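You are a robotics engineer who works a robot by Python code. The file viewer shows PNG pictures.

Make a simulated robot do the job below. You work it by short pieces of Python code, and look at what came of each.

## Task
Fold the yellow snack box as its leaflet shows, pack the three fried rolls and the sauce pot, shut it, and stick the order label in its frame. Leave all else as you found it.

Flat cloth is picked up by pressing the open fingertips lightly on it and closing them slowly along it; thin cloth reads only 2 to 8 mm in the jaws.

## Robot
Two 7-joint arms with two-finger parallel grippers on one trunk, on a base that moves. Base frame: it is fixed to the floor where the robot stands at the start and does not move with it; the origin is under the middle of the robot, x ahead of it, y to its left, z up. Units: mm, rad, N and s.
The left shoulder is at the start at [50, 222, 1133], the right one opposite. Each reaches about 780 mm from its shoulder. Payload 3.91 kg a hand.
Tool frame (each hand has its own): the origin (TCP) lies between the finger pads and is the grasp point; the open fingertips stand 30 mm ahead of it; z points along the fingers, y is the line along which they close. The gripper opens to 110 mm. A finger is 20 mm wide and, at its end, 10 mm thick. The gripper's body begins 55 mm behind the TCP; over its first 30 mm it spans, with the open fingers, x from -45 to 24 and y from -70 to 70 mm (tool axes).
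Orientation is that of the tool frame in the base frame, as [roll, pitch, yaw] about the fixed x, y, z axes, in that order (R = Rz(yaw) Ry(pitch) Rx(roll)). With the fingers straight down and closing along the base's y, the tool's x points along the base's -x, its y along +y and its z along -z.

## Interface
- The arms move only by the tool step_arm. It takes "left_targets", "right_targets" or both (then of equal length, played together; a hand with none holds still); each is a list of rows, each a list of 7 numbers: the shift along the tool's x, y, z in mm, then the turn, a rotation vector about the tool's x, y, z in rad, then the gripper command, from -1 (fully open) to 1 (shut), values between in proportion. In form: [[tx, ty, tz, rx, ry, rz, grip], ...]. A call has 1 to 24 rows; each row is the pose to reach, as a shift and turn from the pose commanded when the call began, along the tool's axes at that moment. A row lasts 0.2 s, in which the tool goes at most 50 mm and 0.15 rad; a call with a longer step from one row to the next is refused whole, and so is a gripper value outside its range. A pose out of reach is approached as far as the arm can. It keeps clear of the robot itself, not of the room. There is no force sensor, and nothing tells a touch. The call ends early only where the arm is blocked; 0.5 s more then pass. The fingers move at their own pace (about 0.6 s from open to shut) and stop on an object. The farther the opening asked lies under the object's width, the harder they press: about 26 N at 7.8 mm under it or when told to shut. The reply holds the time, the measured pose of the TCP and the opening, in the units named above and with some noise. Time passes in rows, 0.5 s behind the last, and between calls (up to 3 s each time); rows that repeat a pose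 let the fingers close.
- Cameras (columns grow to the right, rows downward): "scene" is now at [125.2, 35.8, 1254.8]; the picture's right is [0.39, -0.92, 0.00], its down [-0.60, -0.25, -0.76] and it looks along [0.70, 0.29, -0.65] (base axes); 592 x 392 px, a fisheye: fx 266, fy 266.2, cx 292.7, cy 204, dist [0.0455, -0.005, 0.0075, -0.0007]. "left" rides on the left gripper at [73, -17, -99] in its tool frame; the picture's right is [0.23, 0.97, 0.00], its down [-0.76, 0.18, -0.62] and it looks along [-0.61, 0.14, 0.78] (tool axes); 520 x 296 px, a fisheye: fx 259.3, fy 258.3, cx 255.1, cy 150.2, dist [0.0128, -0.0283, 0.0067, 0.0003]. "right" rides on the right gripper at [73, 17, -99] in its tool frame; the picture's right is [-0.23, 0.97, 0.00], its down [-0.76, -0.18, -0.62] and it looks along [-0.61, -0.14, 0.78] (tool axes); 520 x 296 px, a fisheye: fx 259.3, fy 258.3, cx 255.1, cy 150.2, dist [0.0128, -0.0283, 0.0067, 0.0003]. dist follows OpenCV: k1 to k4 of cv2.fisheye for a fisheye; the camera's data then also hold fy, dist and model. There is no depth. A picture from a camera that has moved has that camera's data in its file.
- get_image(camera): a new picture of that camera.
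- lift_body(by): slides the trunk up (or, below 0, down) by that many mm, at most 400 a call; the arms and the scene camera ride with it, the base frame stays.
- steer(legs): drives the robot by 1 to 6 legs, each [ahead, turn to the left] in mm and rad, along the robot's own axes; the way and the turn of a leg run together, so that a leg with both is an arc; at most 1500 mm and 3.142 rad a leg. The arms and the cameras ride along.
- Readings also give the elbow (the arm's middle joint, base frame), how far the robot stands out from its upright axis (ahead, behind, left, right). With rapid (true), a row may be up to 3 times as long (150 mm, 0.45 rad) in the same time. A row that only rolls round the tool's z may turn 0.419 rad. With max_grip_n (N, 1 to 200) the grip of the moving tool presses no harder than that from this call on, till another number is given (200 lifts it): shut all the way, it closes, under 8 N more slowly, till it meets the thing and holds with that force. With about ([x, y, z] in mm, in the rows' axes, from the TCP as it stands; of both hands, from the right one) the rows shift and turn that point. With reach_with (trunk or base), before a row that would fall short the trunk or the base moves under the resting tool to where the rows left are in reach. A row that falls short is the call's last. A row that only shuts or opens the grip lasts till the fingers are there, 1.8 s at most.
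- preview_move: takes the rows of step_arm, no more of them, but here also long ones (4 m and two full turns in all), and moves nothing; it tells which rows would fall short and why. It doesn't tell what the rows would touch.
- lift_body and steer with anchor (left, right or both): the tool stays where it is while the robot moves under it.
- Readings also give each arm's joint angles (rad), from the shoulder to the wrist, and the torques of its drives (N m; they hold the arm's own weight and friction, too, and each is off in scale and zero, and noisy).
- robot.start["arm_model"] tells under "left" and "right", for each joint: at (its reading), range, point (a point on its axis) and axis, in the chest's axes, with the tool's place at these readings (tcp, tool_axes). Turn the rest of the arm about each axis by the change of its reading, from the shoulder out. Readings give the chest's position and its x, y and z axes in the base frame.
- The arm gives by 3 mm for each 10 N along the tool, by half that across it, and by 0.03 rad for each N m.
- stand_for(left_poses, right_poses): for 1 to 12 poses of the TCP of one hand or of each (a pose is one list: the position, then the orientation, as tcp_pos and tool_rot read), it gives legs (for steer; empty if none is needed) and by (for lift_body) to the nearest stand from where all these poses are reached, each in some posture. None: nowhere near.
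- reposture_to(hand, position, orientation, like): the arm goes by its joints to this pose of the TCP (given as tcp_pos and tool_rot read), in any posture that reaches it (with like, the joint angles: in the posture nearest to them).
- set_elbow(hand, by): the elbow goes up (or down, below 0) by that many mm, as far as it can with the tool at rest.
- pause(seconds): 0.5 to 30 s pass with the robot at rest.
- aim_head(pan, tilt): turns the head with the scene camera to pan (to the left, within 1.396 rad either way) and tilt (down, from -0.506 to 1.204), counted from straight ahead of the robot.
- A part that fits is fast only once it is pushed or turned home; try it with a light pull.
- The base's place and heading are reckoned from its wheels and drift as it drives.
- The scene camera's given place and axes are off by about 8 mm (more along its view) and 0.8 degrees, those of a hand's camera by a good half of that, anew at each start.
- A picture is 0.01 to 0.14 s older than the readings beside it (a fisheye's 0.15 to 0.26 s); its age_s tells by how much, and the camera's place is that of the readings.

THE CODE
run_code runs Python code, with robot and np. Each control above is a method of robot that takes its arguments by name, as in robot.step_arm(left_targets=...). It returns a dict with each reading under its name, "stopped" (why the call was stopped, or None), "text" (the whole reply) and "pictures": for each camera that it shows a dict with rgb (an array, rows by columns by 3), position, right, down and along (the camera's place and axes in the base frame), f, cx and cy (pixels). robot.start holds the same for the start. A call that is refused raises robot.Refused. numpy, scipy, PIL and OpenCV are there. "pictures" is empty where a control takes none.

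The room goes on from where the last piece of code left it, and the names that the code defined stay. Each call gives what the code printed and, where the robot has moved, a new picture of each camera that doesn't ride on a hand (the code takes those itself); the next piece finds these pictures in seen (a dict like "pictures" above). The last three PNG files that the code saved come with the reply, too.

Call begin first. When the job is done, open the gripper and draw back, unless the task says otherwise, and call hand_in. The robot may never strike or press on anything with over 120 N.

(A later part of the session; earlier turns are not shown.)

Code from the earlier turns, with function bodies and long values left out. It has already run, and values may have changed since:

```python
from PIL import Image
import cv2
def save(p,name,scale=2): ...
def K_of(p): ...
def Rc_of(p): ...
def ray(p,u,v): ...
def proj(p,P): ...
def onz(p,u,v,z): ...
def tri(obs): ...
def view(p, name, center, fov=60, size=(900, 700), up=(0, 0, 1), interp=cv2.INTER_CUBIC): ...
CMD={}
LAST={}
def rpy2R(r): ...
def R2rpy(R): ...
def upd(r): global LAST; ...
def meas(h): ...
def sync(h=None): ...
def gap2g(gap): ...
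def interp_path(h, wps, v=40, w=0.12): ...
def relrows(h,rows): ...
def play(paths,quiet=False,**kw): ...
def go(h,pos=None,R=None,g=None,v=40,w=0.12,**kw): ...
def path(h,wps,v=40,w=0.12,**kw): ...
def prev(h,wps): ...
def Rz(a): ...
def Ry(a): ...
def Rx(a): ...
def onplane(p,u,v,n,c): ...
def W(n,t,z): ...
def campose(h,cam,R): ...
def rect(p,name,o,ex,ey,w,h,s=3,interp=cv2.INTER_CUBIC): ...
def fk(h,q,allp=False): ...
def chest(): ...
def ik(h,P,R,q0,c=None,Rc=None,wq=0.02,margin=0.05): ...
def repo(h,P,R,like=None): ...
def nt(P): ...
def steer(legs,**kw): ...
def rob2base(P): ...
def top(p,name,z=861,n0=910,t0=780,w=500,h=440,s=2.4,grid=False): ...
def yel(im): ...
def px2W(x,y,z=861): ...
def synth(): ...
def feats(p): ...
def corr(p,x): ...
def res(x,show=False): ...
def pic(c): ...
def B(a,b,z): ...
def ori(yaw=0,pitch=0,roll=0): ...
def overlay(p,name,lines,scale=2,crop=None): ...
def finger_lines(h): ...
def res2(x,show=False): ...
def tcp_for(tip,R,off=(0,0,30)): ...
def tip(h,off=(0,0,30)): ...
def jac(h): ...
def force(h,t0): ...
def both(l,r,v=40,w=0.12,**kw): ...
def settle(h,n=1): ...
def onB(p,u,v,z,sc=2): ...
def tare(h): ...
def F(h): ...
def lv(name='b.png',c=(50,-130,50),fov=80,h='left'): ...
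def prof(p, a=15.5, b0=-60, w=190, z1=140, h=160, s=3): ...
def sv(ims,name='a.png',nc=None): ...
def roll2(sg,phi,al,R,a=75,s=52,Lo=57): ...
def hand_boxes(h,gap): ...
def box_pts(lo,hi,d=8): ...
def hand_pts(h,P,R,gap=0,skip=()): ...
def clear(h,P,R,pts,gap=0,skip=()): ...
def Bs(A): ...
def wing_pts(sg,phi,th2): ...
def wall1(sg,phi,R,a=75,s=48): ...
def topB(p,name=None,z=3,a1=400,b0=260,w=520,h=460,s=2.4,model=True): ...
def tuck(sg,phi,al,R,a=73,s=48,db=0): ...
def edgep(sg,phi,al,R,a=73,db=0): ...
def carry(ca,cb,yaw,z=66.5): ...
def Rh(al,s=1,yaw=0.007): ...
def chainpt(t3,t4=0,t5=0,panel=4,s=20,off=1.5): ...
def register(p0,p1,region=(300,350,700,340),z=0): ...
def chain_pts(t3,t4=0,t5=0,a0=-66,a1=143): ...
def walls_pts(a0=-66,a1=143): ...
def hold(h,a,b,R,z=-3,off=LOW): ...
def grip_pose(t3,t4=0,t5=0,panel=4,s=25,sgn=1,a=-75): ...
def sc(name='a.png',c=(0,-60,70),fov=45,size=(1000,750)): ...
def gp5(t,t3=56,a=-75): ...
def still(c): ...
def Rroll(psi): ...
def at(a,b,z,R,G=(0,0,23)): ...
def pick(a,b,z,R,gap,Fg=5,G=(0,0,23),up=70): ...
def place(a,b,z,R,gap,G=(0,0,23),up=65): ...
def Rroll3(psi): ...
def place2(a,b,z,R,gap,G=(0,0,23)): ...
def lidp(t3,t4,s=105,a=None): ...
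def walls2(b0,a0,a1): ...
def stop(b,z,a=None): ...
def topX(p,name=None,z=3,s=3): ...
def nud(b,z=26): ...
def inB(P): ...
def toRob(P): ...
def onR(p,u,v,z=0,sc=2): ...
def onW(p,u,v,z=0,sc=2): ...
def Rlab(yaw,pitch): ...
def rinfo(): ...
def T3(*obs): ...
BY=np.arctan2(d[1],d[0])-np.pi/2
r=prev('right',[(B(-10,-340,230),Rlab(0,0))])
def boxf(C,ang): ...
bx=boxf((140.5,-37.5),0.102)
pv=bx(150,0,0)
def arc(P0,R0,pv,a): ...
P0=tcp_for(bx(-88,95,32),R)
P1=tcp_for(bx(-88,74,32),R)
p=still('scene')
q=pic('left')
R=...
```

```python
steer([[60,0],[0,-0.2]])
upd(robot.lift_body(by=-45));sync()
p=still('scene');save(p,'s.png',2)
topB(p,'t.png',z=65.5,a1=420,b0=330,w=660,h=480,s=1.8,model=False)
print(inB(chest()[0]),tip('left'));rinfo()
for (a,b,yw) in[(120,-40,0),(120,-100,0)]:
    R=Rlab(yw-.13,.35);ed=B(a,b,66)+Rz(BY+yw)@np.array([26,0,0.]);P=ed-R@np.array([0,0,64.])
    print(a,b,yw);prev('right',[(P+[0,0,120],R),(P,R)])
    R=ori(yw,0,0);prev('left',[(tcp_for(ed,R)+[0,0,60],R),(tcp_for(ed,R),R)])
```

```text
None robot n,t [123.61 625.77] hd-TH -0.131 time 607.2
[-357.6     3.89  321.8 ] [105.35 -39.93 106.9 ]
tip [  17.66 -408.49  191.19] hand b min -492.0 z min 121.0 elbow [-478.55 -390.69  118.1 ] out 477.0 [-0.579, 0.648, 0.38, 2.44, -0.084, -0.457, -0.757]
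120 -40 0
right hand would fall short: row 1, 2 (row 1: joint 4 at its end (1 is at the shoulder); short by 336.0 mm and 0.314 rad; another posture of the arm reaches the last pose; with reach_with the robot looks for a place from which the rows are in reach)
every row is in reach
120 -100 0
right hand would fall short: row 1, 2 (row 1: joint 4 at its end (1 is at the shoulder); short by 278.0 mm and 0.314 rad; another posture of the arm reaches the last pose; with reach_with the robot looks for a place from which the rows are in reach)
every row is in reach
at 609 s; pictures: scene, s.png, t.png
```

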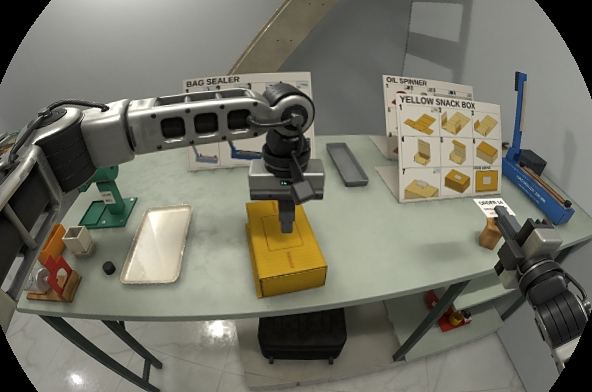

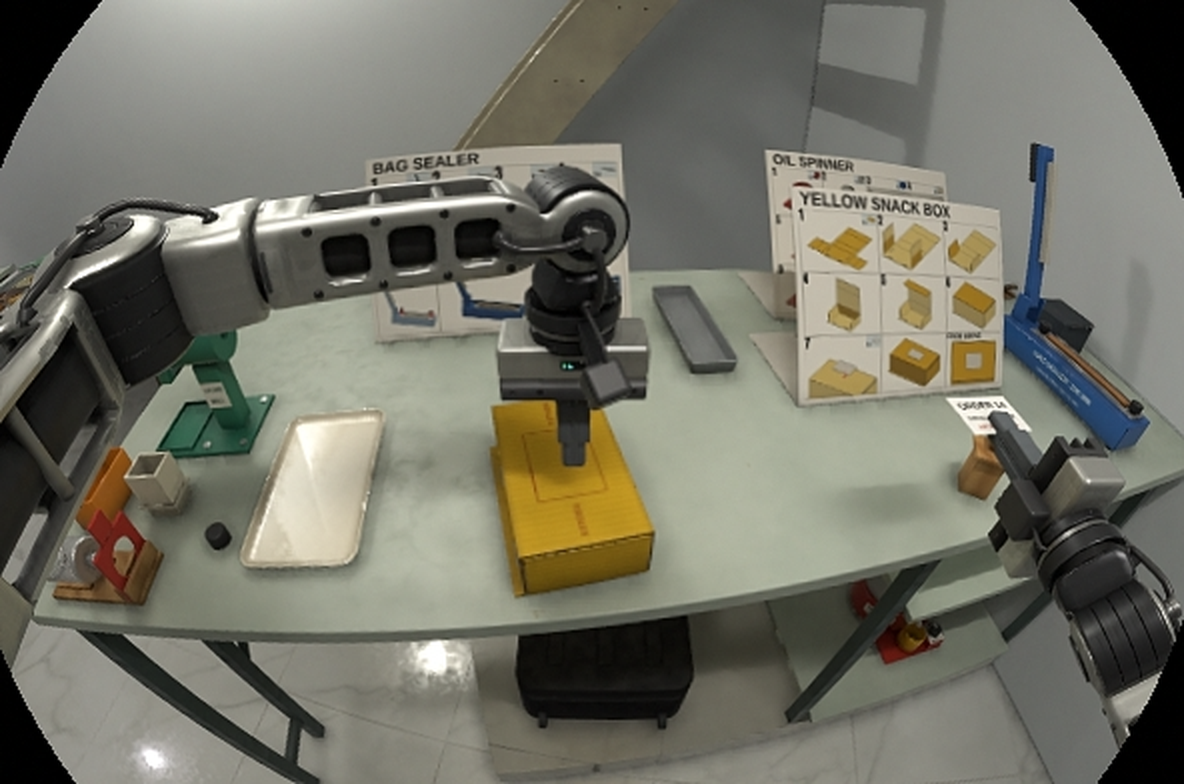

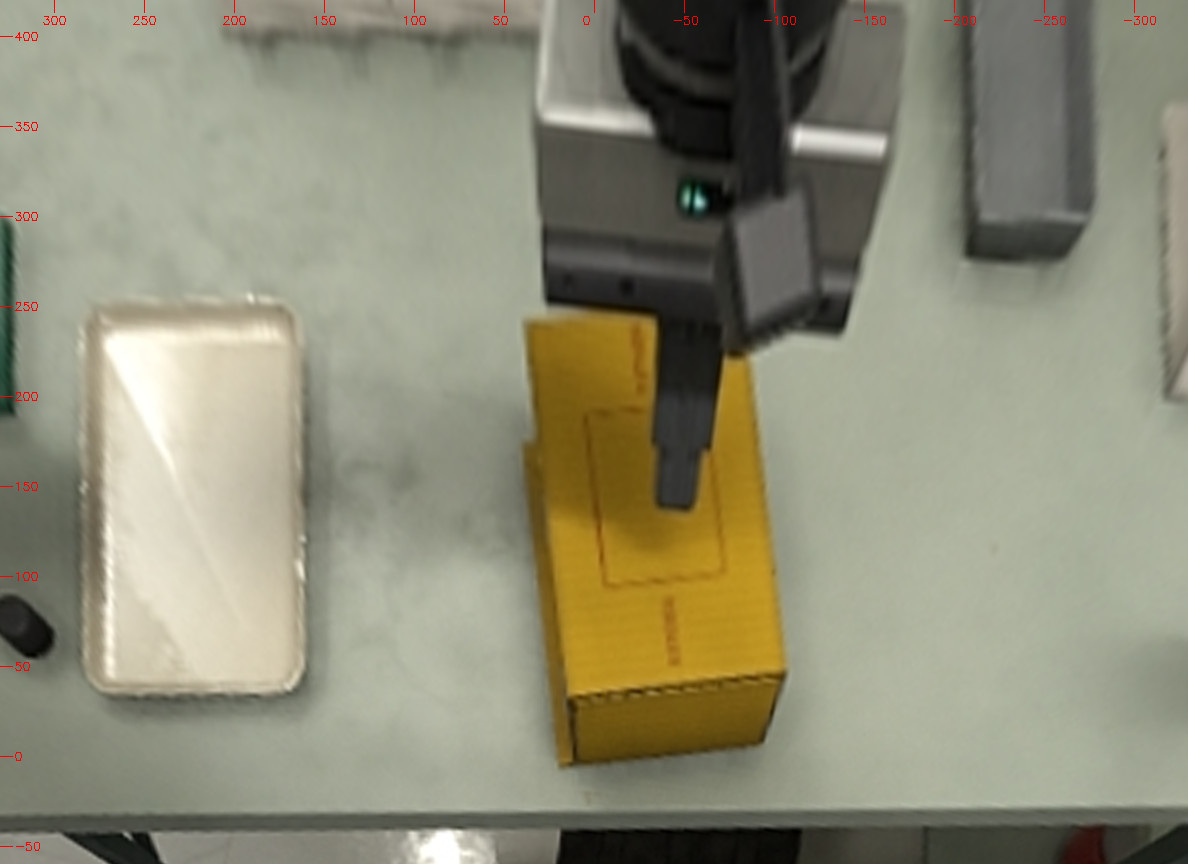

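```python
bx=boxf((140.5,-35),0.102);R=ori(0.102)
P=tcp_for(bx(-90,0,65.5),R);pv=bx(-15,0,0)
prev('left',[(P+[0,0,40],R),(P,R)]+[arc(P,R,pv,a) for a in(.3,.6,.9,1.2,1.5)])
path('left',[(P+[0,0,35],R,gap2g(88)),(P+[0,0,8],R)],v=25);settle('left');tare('left')
for dz in(2,0,-2,-3.5):
    go('left',P+[0,0,dz],v=4,quiet=True);print(dz,tip('left'),F('left'))
q=pic('left');save(q,'h.png',2)
p=pic('scene');view(p,'a.png',B(130,-30,60),fov=55,size=(1000,750))
```

```text
every row is in reach
left at [360.4 700.8 963. ] err [-2.07 -1.95  0.  ] rerr(mrad) [-2.39  4.43 -0.31] gap 87.9 t 610.7
2 [ 51.88 -43.34  66.6 ] [ 0.2  0.1 -0.6]
0 [ 51.7  -42.14  66.8 ] [ 0.2  0.1 -0.7]
-2 [ 51.71 -42.27  66.6 ] [-1.1  0.5  2.5]
-3.5 [ 51.71 -42.27  66.6 ] [-0.4  1.5  6.1]
at 613 s; pictures: scene, h.png, a.png
```

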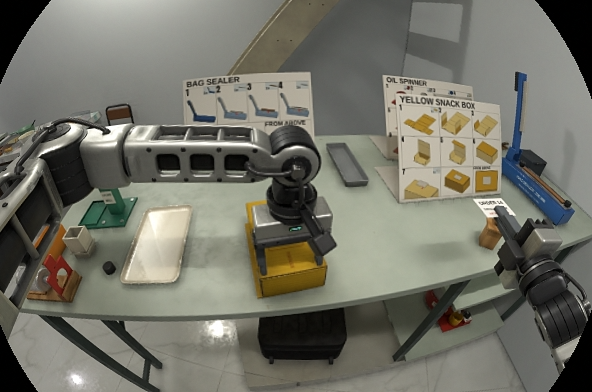

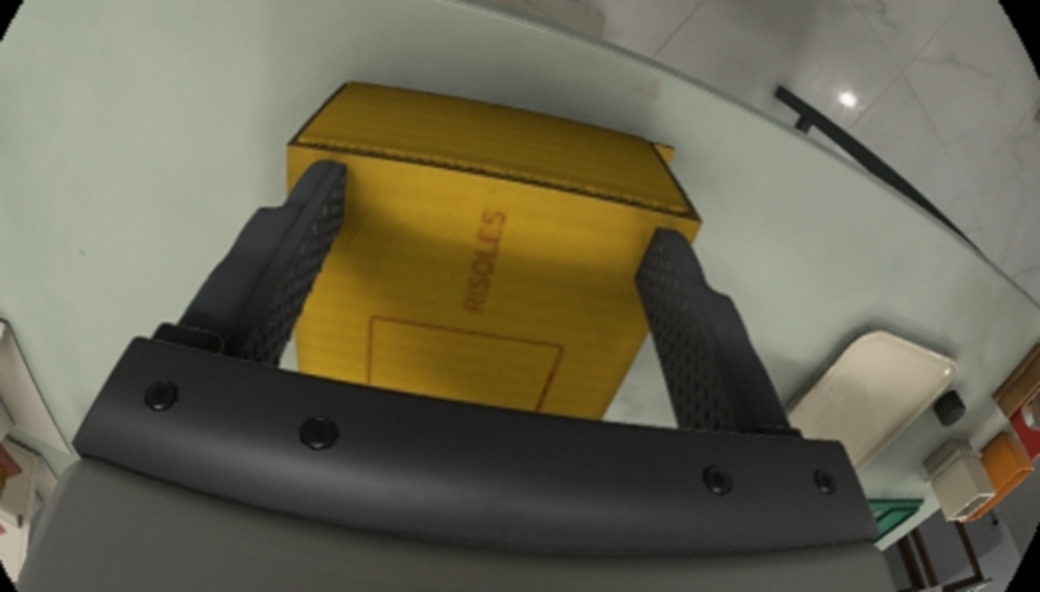

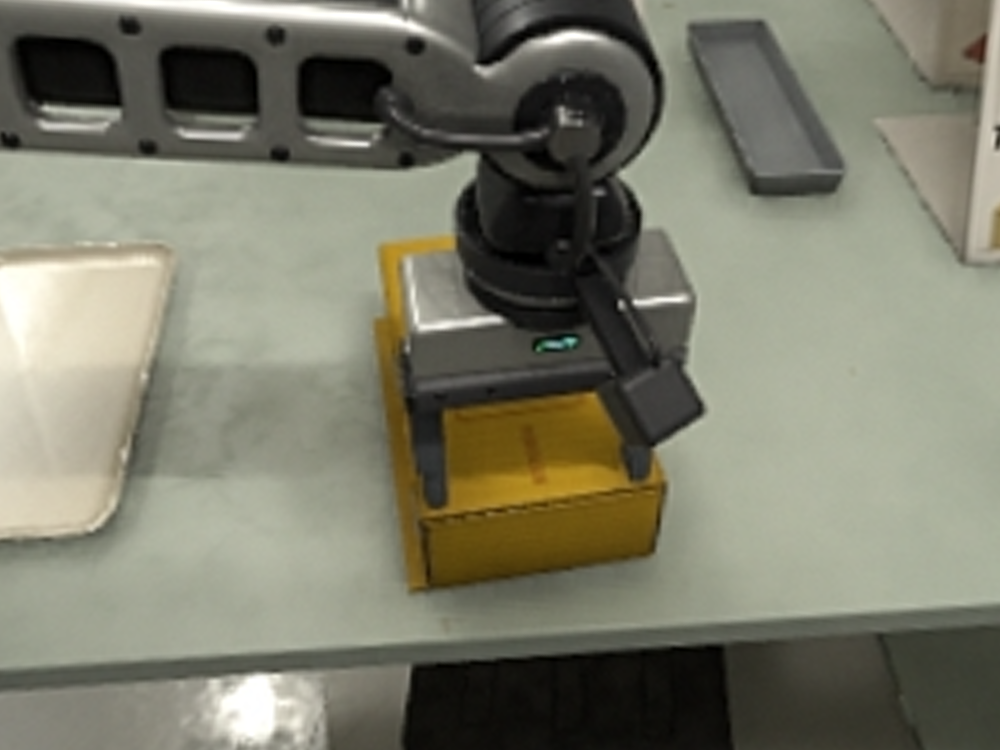

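```python
Pd=P+[0,0,-3];Rd=R
path('left',[arc(Pd,Rd,pv,a) for a in np.linspace(.03,.3,10)],v=6,w=.04);print(tip('left'),F('left'))
q=still('left');save(q,'h.png',2)
p=pic('scene');view(p,'a.png',B(130,-30,60),fov=55,size=(1000,750))
```

```text
left at [375.3 686.9 955.3] err [1.56 3.52 3.3 ] rerr(mrad) [-1.4  -2.4  -5.31] gap 88.0 t 615.8
[ 59.07 -62.97  65.8 ] [-0.2  2.2  6.2]
at 616 s; pictures: scene, h.png, a.png
```

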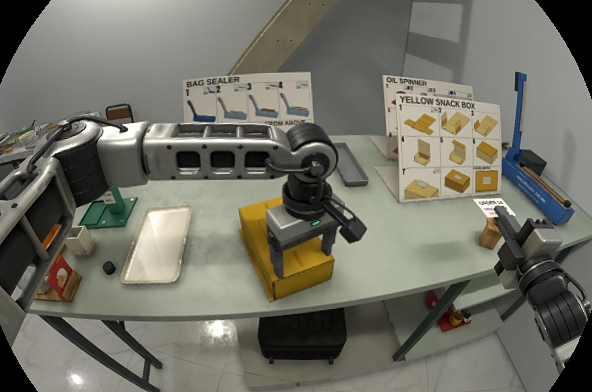

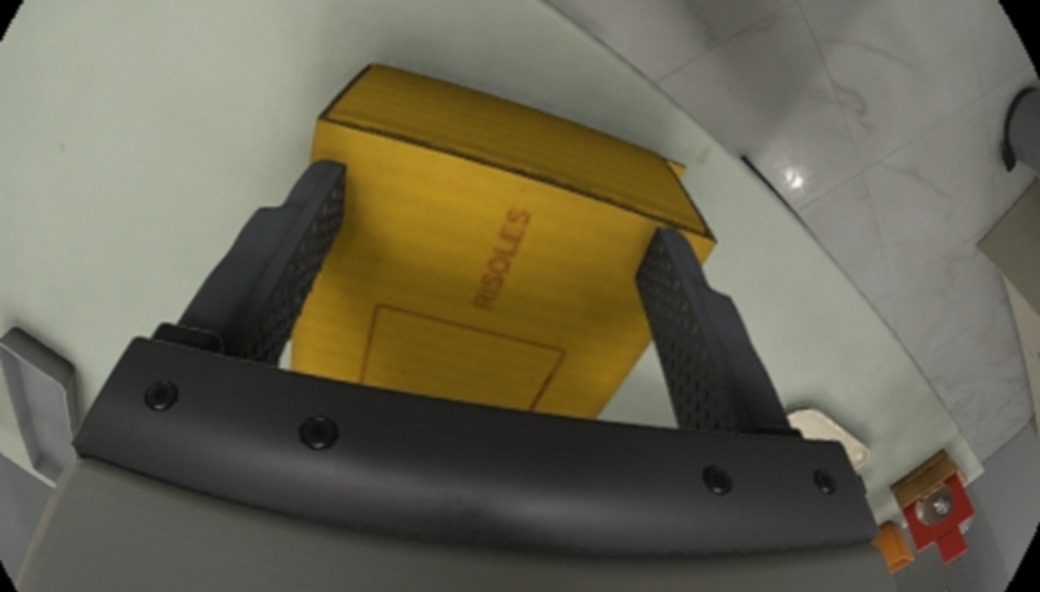

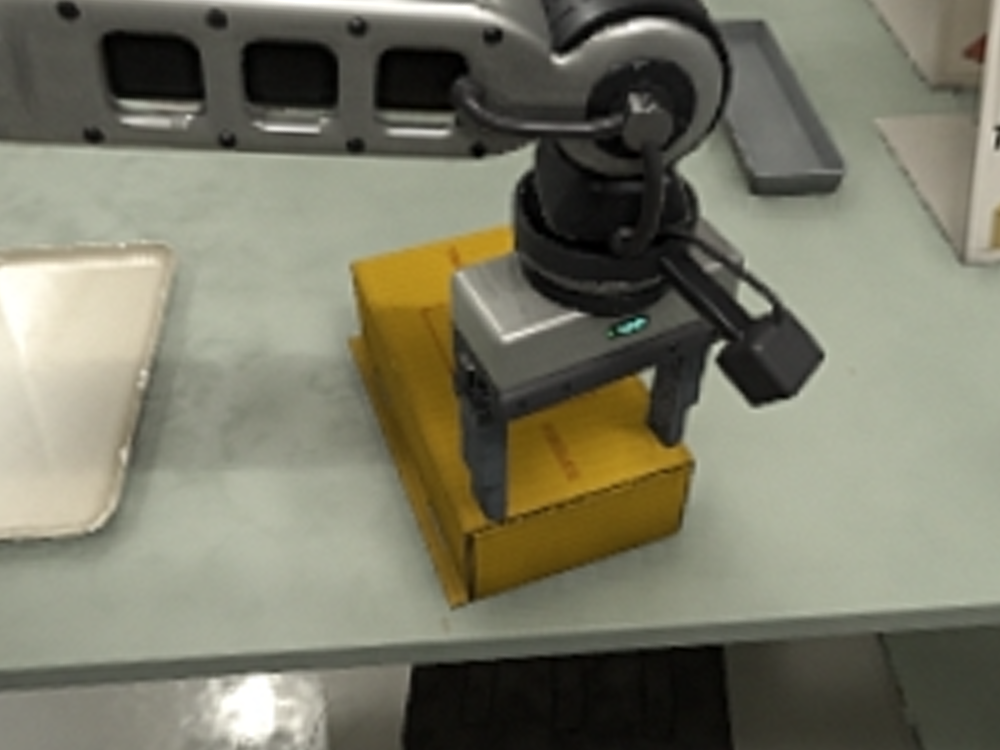

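```python
go('left',CMD['left'][0]+[0,0,25],v=12,g=gap2g(82),quiet=True)
from scipy.optimize import minimize
def boxfit(p,x0,name=None):
    S=3;im=cv2.resize(p['rgb'],None,fx=S,fy=S,interpolation=cv2.INTER_CUBIC);f=im.astype(float)
    yel=((f[...,0]-f[...,2])/(f.sum(2)+1)>0.27)&(f[...,0]>60)
    tab=(f[...,1]>f[...,0]+1)&(f[...,1]>95)&(f[...,1]>f[...,2]+4)
    wgt=yel*1.0-tab*1.0
    def poly(x):
        bx=boxf(x[:2],x[2]/100);pts=[]
        for z,yf in((65.5,60.5),(0,70)):
            for s in np.linspace(-1,1,5):
                pts+=[bx(104.5*s,yf,z),bx(104.5*s,-60.5,z),bx(104.5,60.5*s,z),bx(-104.5,60.5*s,z)]
        m=(proj(p,np.array(pts))+.5)*S-.5
        return cv2.convexHull((m*16).astype(np.int32))
    def cost(x):
        M=np.zeros(yel.shape,np.uint8);cv2.fillConvexPoly(M,poly(x),255,cv2.LINE_AA,4);return -(wgt*M).sum()/255
    x=np.array([x0[0],x0[1],x0[2]*100.])
    for st in(12,3):
        x=minimize(cost,x,method='Nelder-Mead',options=dict(initial_simplex=np.vstack([x,x+np.eye(3)*st]),xatol=.2,fatol=1)).x
    if name:
        o=im.copy();cv2.polylines(o,[poly(x)],True,(255,0,0),1,cv2.LINE_AA,4);c=poly(x).reshape(-1,2).mean(0)/16
        Image.fromarray(o[max(0,int(c[1])-300):int(c[1])+260,max(0,int(c[0])-420):int(c[0])+420]).save(name)
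    return np.array([x[0],x[1],x[2]/100])
p=still('scene');BX=boxfit(p,(139,-30,.29),'f.png');print(BX)
```

```text
[141.71 -35.17   0.29]
at 618 s; pictures: scene, f.png
```

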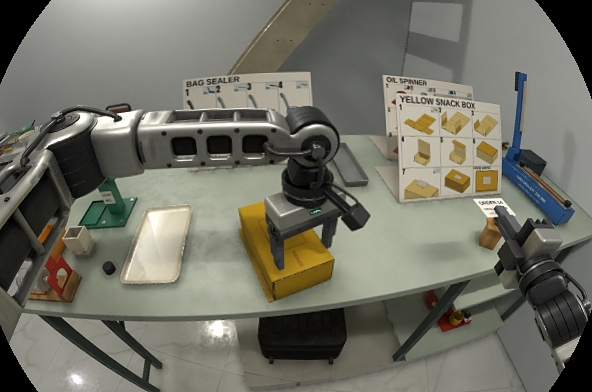

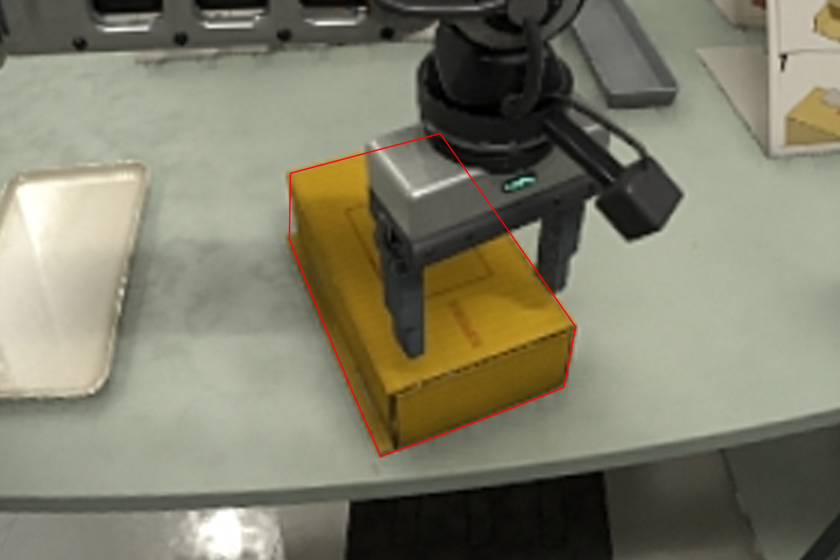

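```python
def turnbox(BX,da,upiv=0,roll=.008,dz=-2.5,shift=(0,0)):
    bx=boxf(BX[:2],BX[2]);R=ori(BX[2],0,roll);P=tcp_for(bx(-91,3,65.5),R);pv=bx(upiv,0,0)
    sh=B(*shift,0)-B(0,0,0)
    wps=[]
    for s in np.linspace(.1,1,10):
        a,b=arc(P+[0,0,dz],R,pv,da*s);wps.append((a+sh*s,b))
    r=prev('left',[(P+[0,0,20],R),(P,R)]+wps[1::2]);assert 'every row' in r['text']
    path('left',[(P+[0,0,20],R,gap2g(84)),(P+[0,0,6],R)],v=20,quiet=True);settle('left');tare('left')
    go('left',P+[0,0,dz],v=4,quiet=True);print(tip('left'),F('left'))
    path('left',wps,v=6,w=.045,quiet=True);print(tip('left'),F('left'))
    q=still('left');save(q,'h.png',2)
    go('left',CMD['left'][0]+[0,0,25],v=12,quiet=True)
    c=(pv+Rz(da)@(bx(0,0,0)-pv)+sh);c=inB(c)
    p=still('scene');X=boxfit(p,(c[0],c[1],BX[2]+da*.8),'f.png');print(X.round(3));return X
BX=turnbox(BX,.4,upiv=0)
```

```text
every row is in reach
[ 52.98 -58.88  66.5 ] [-0.3  0.8  5.2]
[ 67.16 -89.51  67.4 ] [-1.3  2.2  8.7]
[148.   -41.11   0.45]
at 625 s; pictures: scene, h.png, f.png
```

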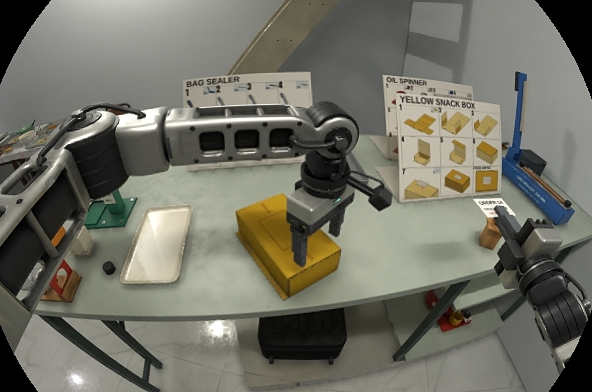

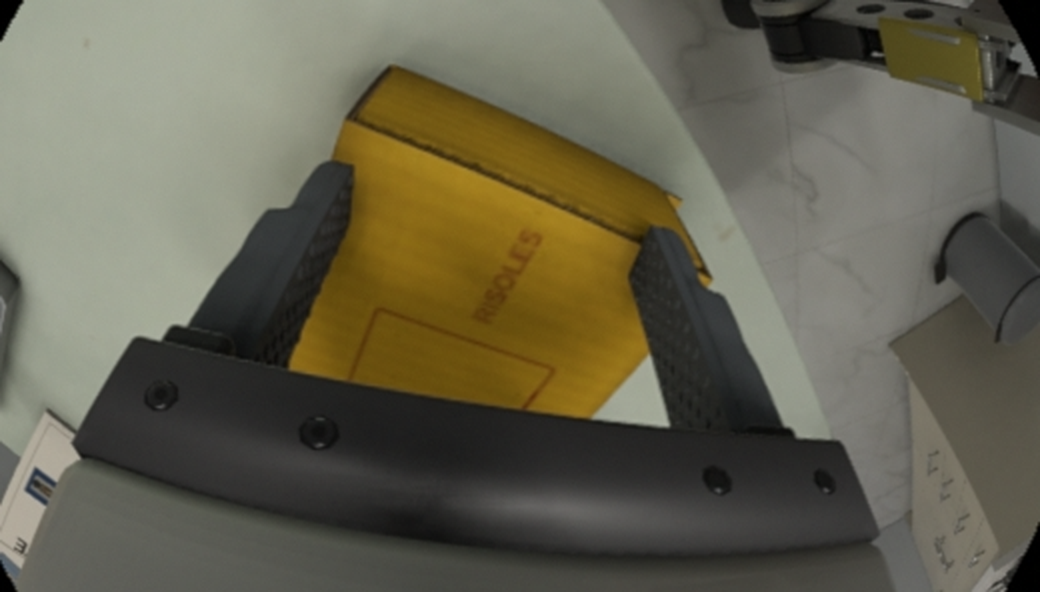

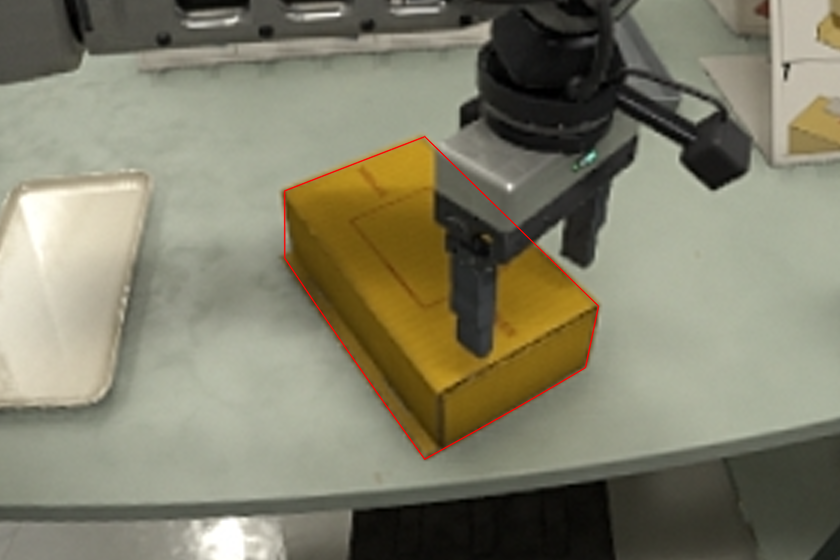

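```python
def pushA(BX,da,up=150):
    bx=boxf(BX[:2],BX[2]);R=ori(BX[2]);pv=bx(up,0,0)
    P0=tcp_for(bx(-82,90,36),R);P1=tcp_for(bx(-82,73,36),R)
    wps=[arc(P1,R,pv,da*s) for s in np.linspace(.1,1,10)]
    r=prev('left',[(P0+[0,0,60],R),(P0,R),(P1,R)]+wps[1::2]);assert 'every row' in r['text']
    path('left',[(None,None,1),(P0+[0,0,60],R)],v=30,quiet=True);settle('left');tare('left')
    go('left',P0,v=14,quiet=True);print(tip('left'),F('left'))
    path('left',[(P1,R)]+wps,v=8,w=.05,quiet=True);print(tip('left'),F('left'))
    Pe,Re=CMD['left'];path('left',[(Pe+Re@np.array([0,10.,0]),Re),(Pe+Re@np.array([0,10.,0])+[0,0,60],Re)],v=16,quiet=True)
    c=inB(pv+Rz(da)@(bx(0,0,0)-pv))
    p=still('scene');X=boxfit(p,(c[0],c[1],BX[2]+da),'f.png');print(X.round(3));return X
BX=pushA(BX,.35)
```

```text
every row is in reach
[33.64  3.51 38.1 ] [ 0.2  0.  -0.1]
[ 68.37 -92.1   39.6 ] [-0.3  0.4  0.4]
[176.07 -78.43   0.9 ]
at 641 s; pictures: scene, f.png
```

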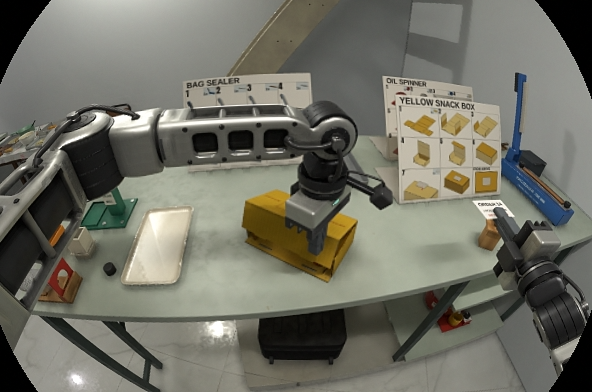

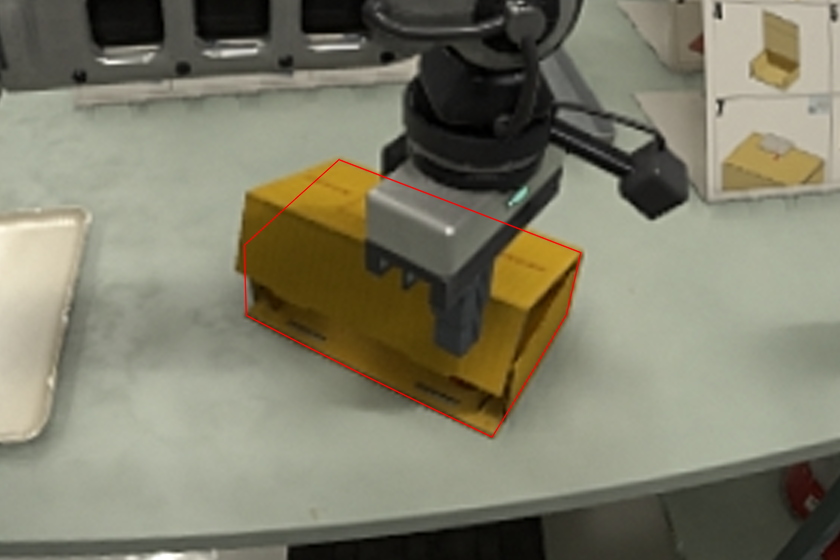

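```python
print(tip('left'),F('left'))
q=still('left');save(q,'h.png',2)
p=pic('scene');view(p,'a.png',B(150,-70,50),fov=38,size=(1100,800))
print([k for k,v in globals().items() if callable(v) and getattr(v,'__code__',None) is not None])
```

```text
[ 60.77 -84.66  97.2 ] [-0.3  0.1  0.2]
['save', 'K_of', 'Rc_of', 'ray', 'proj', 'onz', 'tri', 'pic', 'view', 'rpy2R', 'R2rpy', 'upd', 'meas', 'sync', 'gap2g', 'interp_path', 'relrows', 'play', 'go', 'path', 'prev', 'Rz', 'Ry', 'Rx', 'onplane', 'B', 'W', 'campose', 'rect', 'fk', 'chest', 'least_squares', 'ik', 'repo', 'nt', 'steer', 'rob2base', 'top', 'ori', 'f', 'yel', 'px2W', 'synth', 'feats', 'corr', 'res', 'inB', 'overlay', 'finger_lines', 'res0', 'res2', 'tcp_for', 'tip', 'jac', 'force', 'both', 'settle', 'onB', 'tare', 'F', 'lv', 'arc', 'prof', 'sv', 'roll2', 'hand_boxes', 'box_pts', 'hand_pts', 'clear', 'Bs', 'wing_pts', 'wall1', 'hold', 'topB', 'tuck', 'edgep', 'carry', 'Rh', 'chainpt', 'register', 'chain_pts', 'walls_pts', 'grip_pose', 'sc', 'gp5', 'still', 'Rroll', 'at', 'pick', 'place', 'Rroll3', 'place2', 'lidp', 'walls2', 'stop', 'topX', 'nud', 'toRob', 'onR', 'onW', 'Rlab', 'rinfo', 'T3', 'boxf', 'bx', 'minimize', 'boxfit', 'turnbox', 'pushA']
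at 641 s; pictures: scene, h.png, a.png
```

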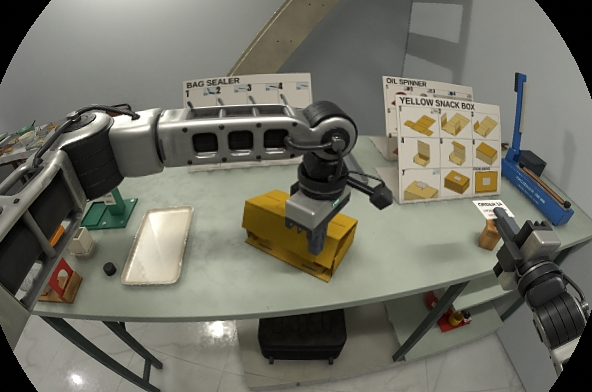

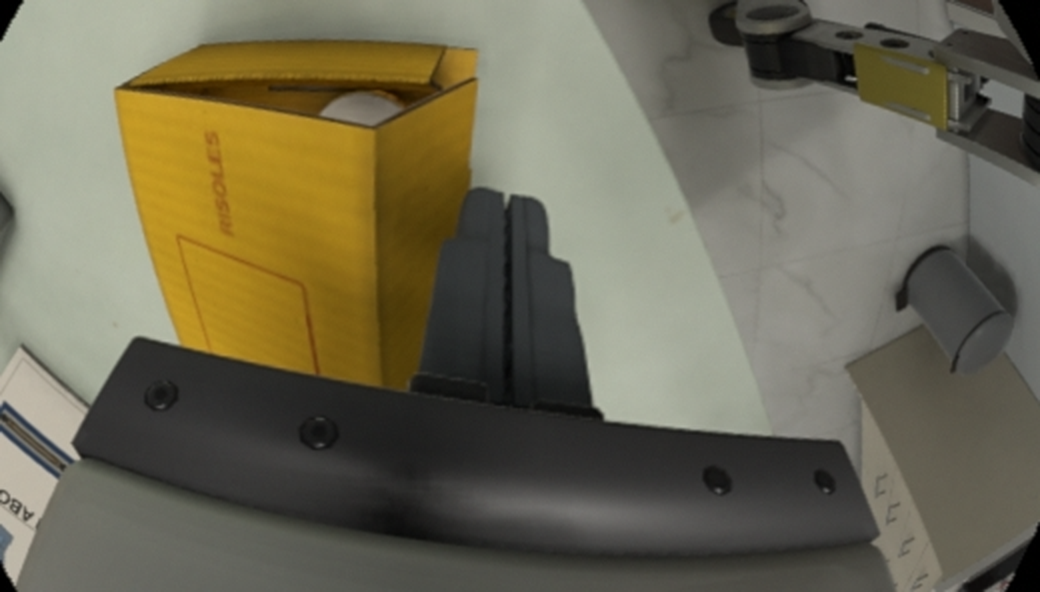

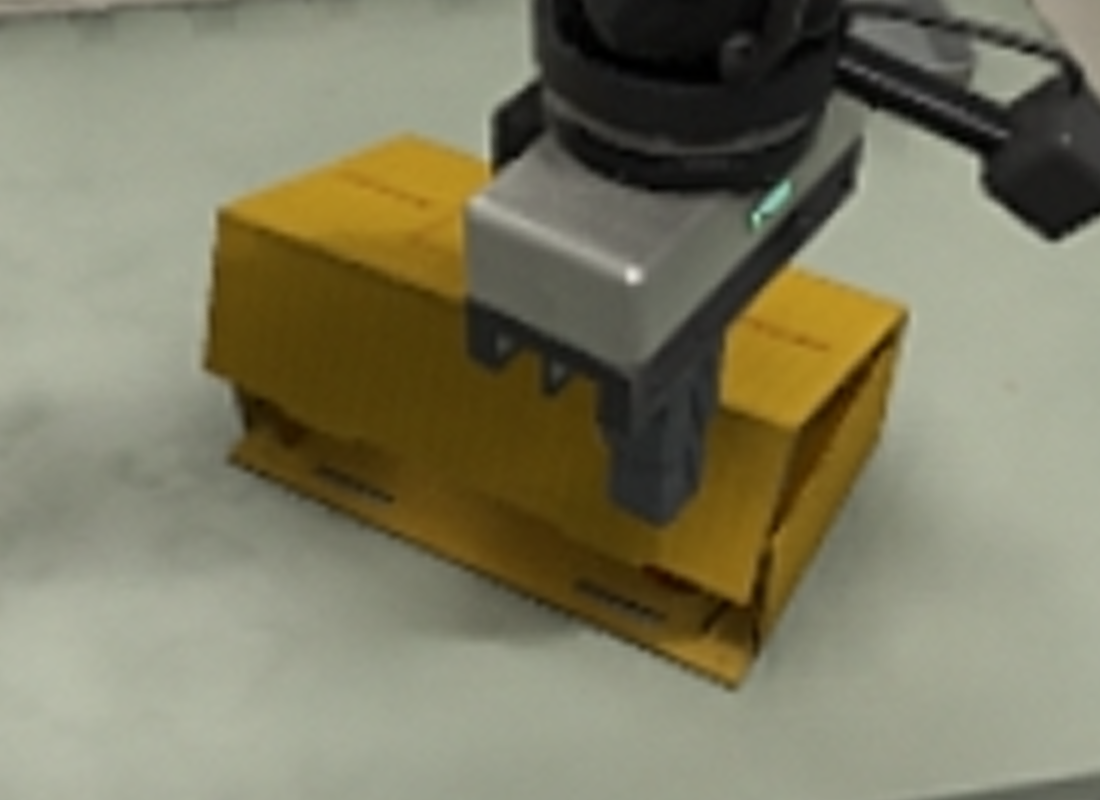

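```python
import linecache
ks=sorted([k for k in linecache.cache if k.startswith('code')],key=lambda s:int(s[4:]))
P,R=CMD['left'];f3=boxf((0,0),.87)(0,1,0)-B(0,0,0)
path('left',[(P+f3*40+[0,0,10],R),(B(-10,90,150),ori(0.2))],v=20,quiet=True,max_grip_n=200)
p=still('scene');view(p,'a.png',B(150,-70,50),fov=36,size=(1100,800))
topB(p,'t.png',z=3,a1=330,b0=100,w=340,h=320,s=3,model=False)
q=pic('left');save(q,'h.png',2)
```

```text
at 644 s; pictures: scene, a.png, t.png, h.png
```

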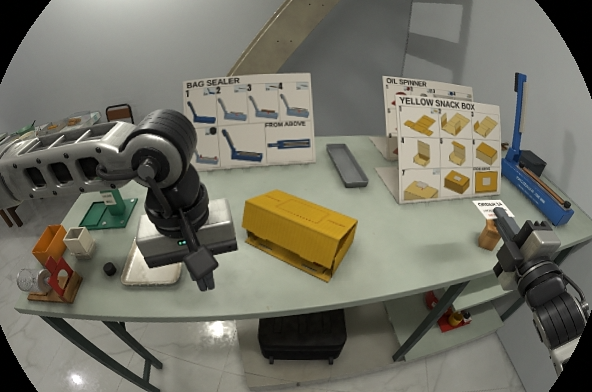

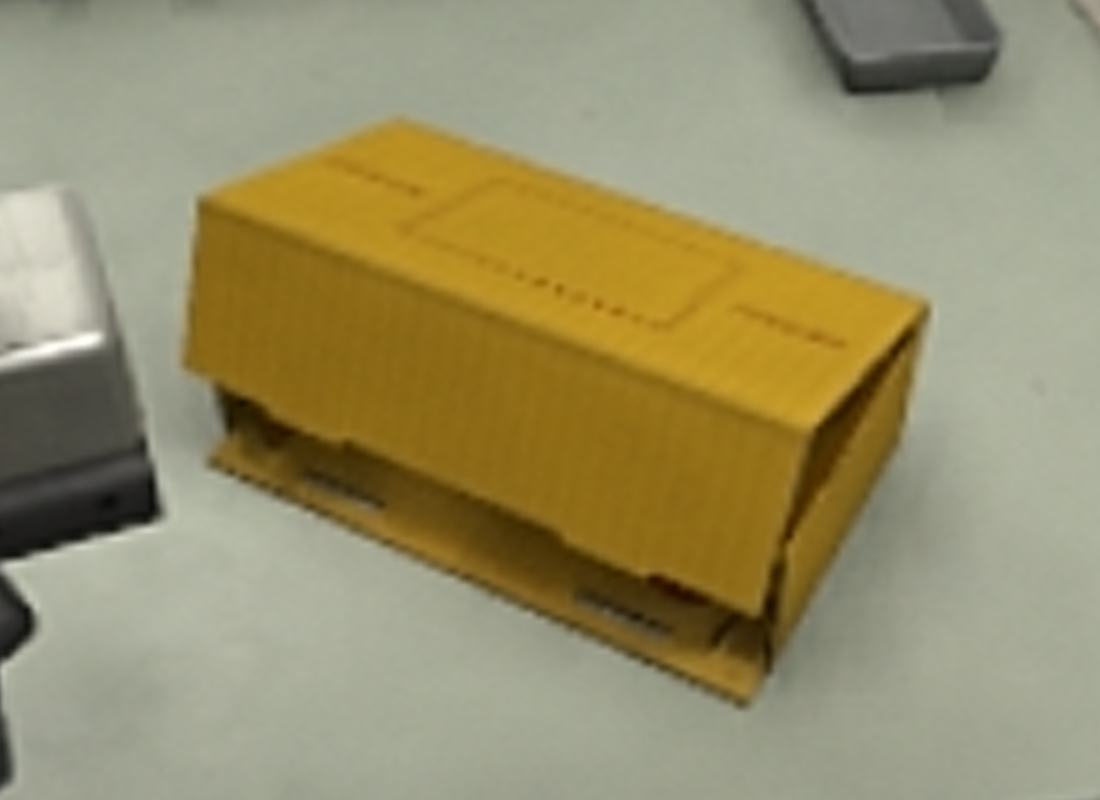

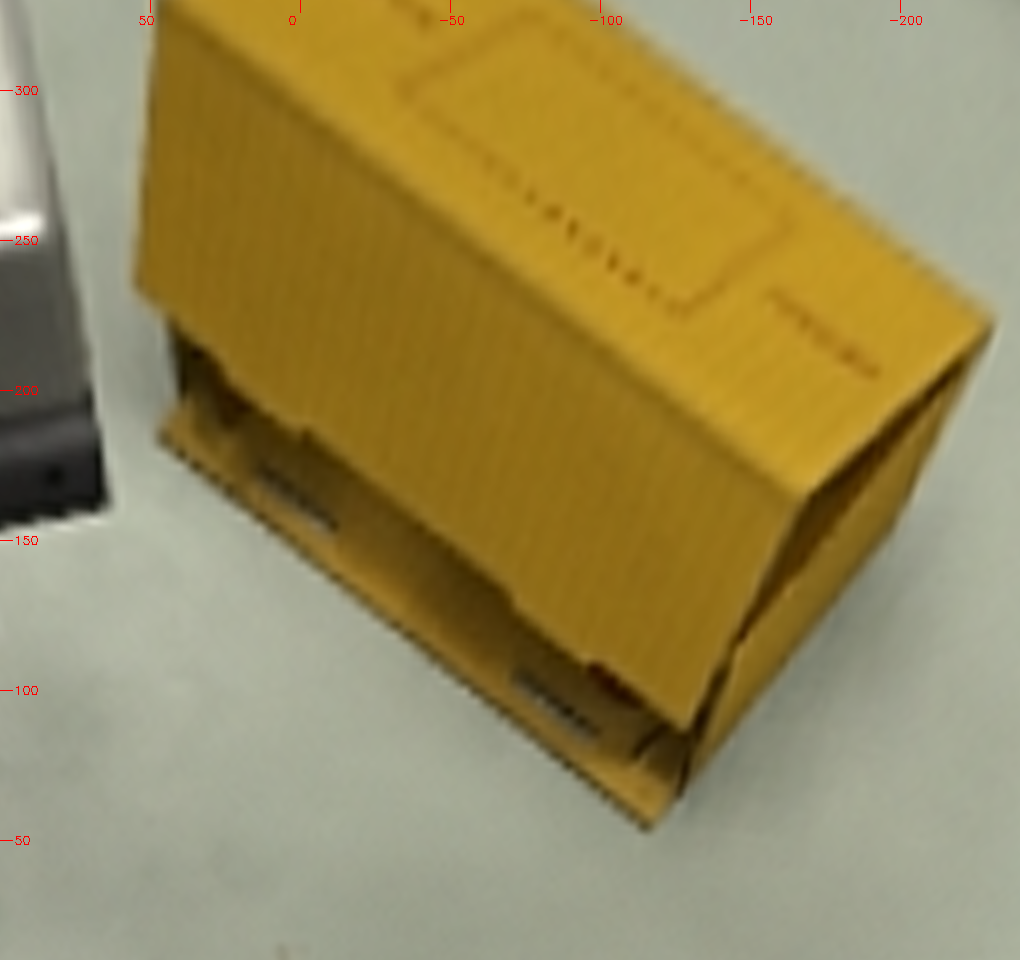

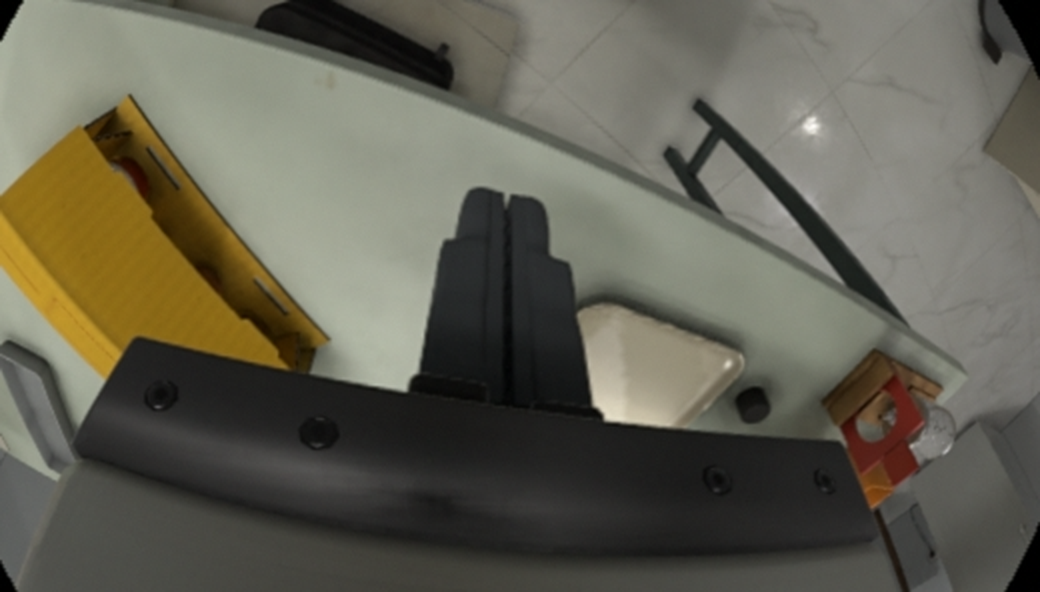

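```python
BX=np.array([174.4,-78.6,.899]);bx=boxf(BX[:2],BX[2]);pv=bx(-112,0,0)
for pt in(-.2,-.3,-.4):
    R=ori(BX[2]+np.pi/2,pt)
    P0=tcp_for(bx(84,-98,42),R);P1=tcp_for(bx(84,-72+23*pt,42),R)
    wps=[arc(P1,R,pv,.62*s) for s in np.linspace(.1,1,10)]
    print(pt);r=prev('left',[(B(60,40,190),ori(1.2)),(P0+[0,0,100],R),(P0,R),(P1,R)]+wps[1::2])
    if 'every row' in r['text']: break
print(inB(P0),inB(wps[-1][0]),inB(pv+Rz(.66)@(bx(0,0,0)-pv)))
print(inB(hand_pts('left',P0,R)).max(0),inB(hand_pts('left',P0,R)).min(0))
```

```text
-0.2
left hand would fall short: row 2, 3, 4 (row 2: the arm is stretched; short by 27.0 mm and 0.122 rad; another posture of the arm reaches the last pose; with reach_with the robot looks for a place from which the rows are in reach)
-0.3
left hand would fall short: row 3 (row 3: the arm is stretched; short by 70.0 mm and 0.0 rad; another posture of the arm reaches the last pose; with reach_with the robot looks for a place from which the rows are in reach)
-0.4
every row is in reach
[294.24 -66.58  69.63] [184.26  25.88  69.63] [106.01 -54.27  -0.  ]
[371.71  50.19 299.  ] [ 163.69 -121.79   38.11]
at 644 s; pictures: scene
```

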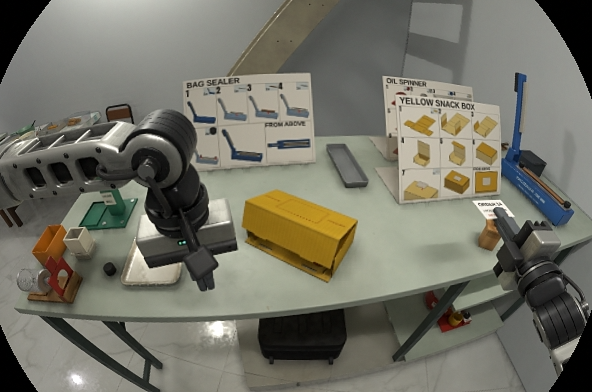

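```python
path('left',[(B(60,40,190),ori(1.2)),(P0+[0,0,100],R)],v=30,quiet=True);settle('left');tare('left')
go('left',P0,v=12,quiet=True);print(tip('left'),F('left'))
path('left',[(P1,R)]+wps[:5],v=7,w=.05,quiet=True);print(tip('left'),F('left'))
p=still('scene');view(p,'a.png',B(150,-70,50),fov=50,size=(1100,800));save(pic('left'),'h.png',2)
```

```text
[304.68 -76.77  41.6 ] [-0.3 -0.1  0.4]
[251.67 -13.73  42.37] [ 0.6 -0.9 -1.3]
at 655 s; pictures: scene, a.png, h.png
```

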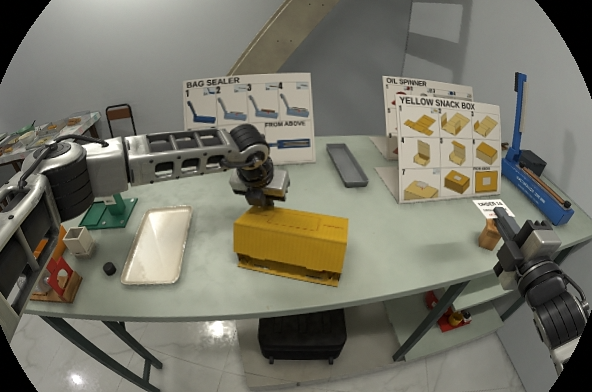

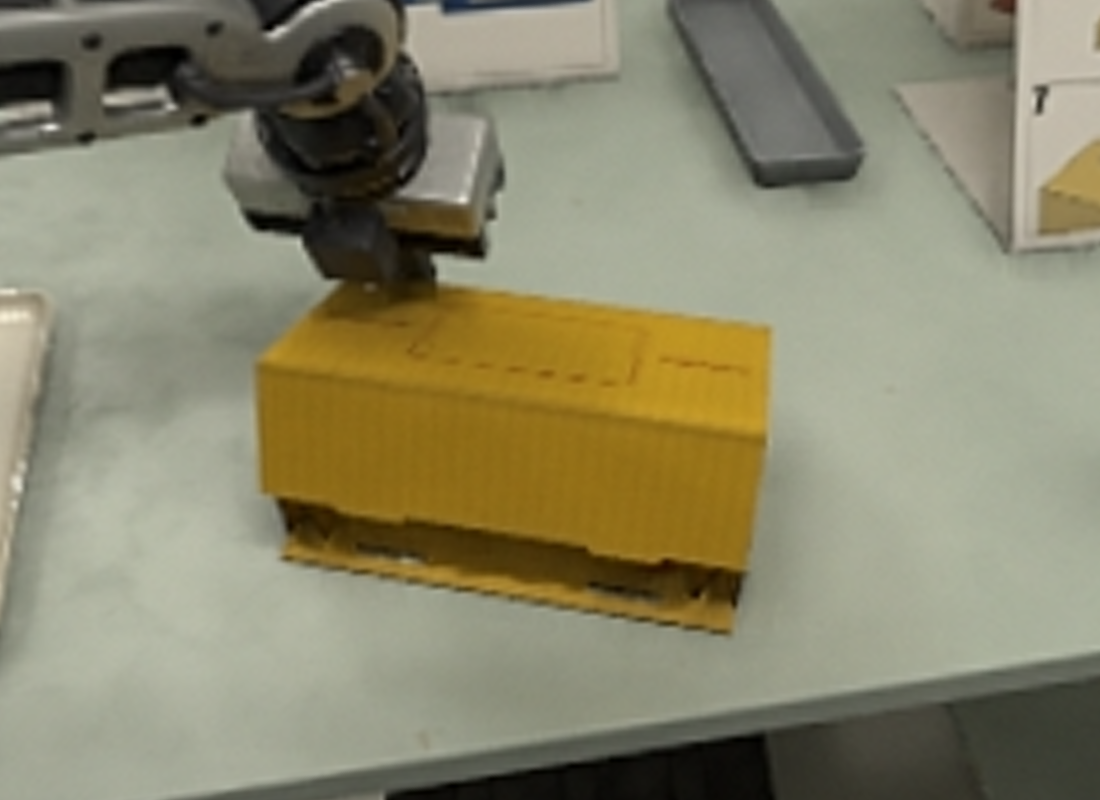

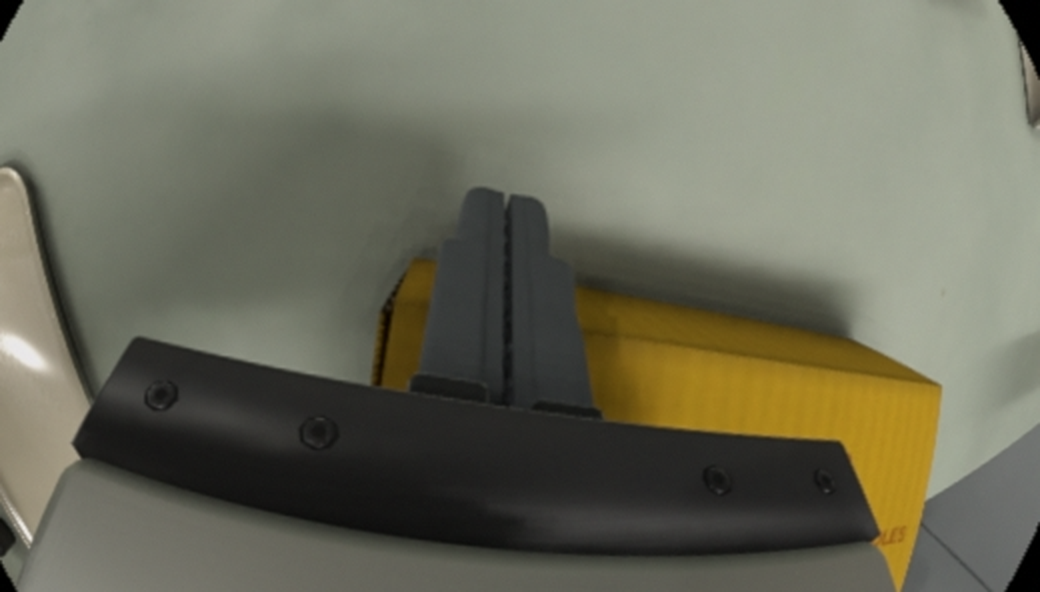

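```python
path('left',wps[5:9],v=7,w=.05,quiet=True);print(tip('left'),F('left'))
p=still('scene');topB(p,'t.png',z=3,a1=300,b0=130,w=360,h=320,s=3,model=False)
```

```text
[208.29  17.03  42.72] [ 0.1 -1.2 -1.6]
at 658 s; pictures: scene, t.png
```

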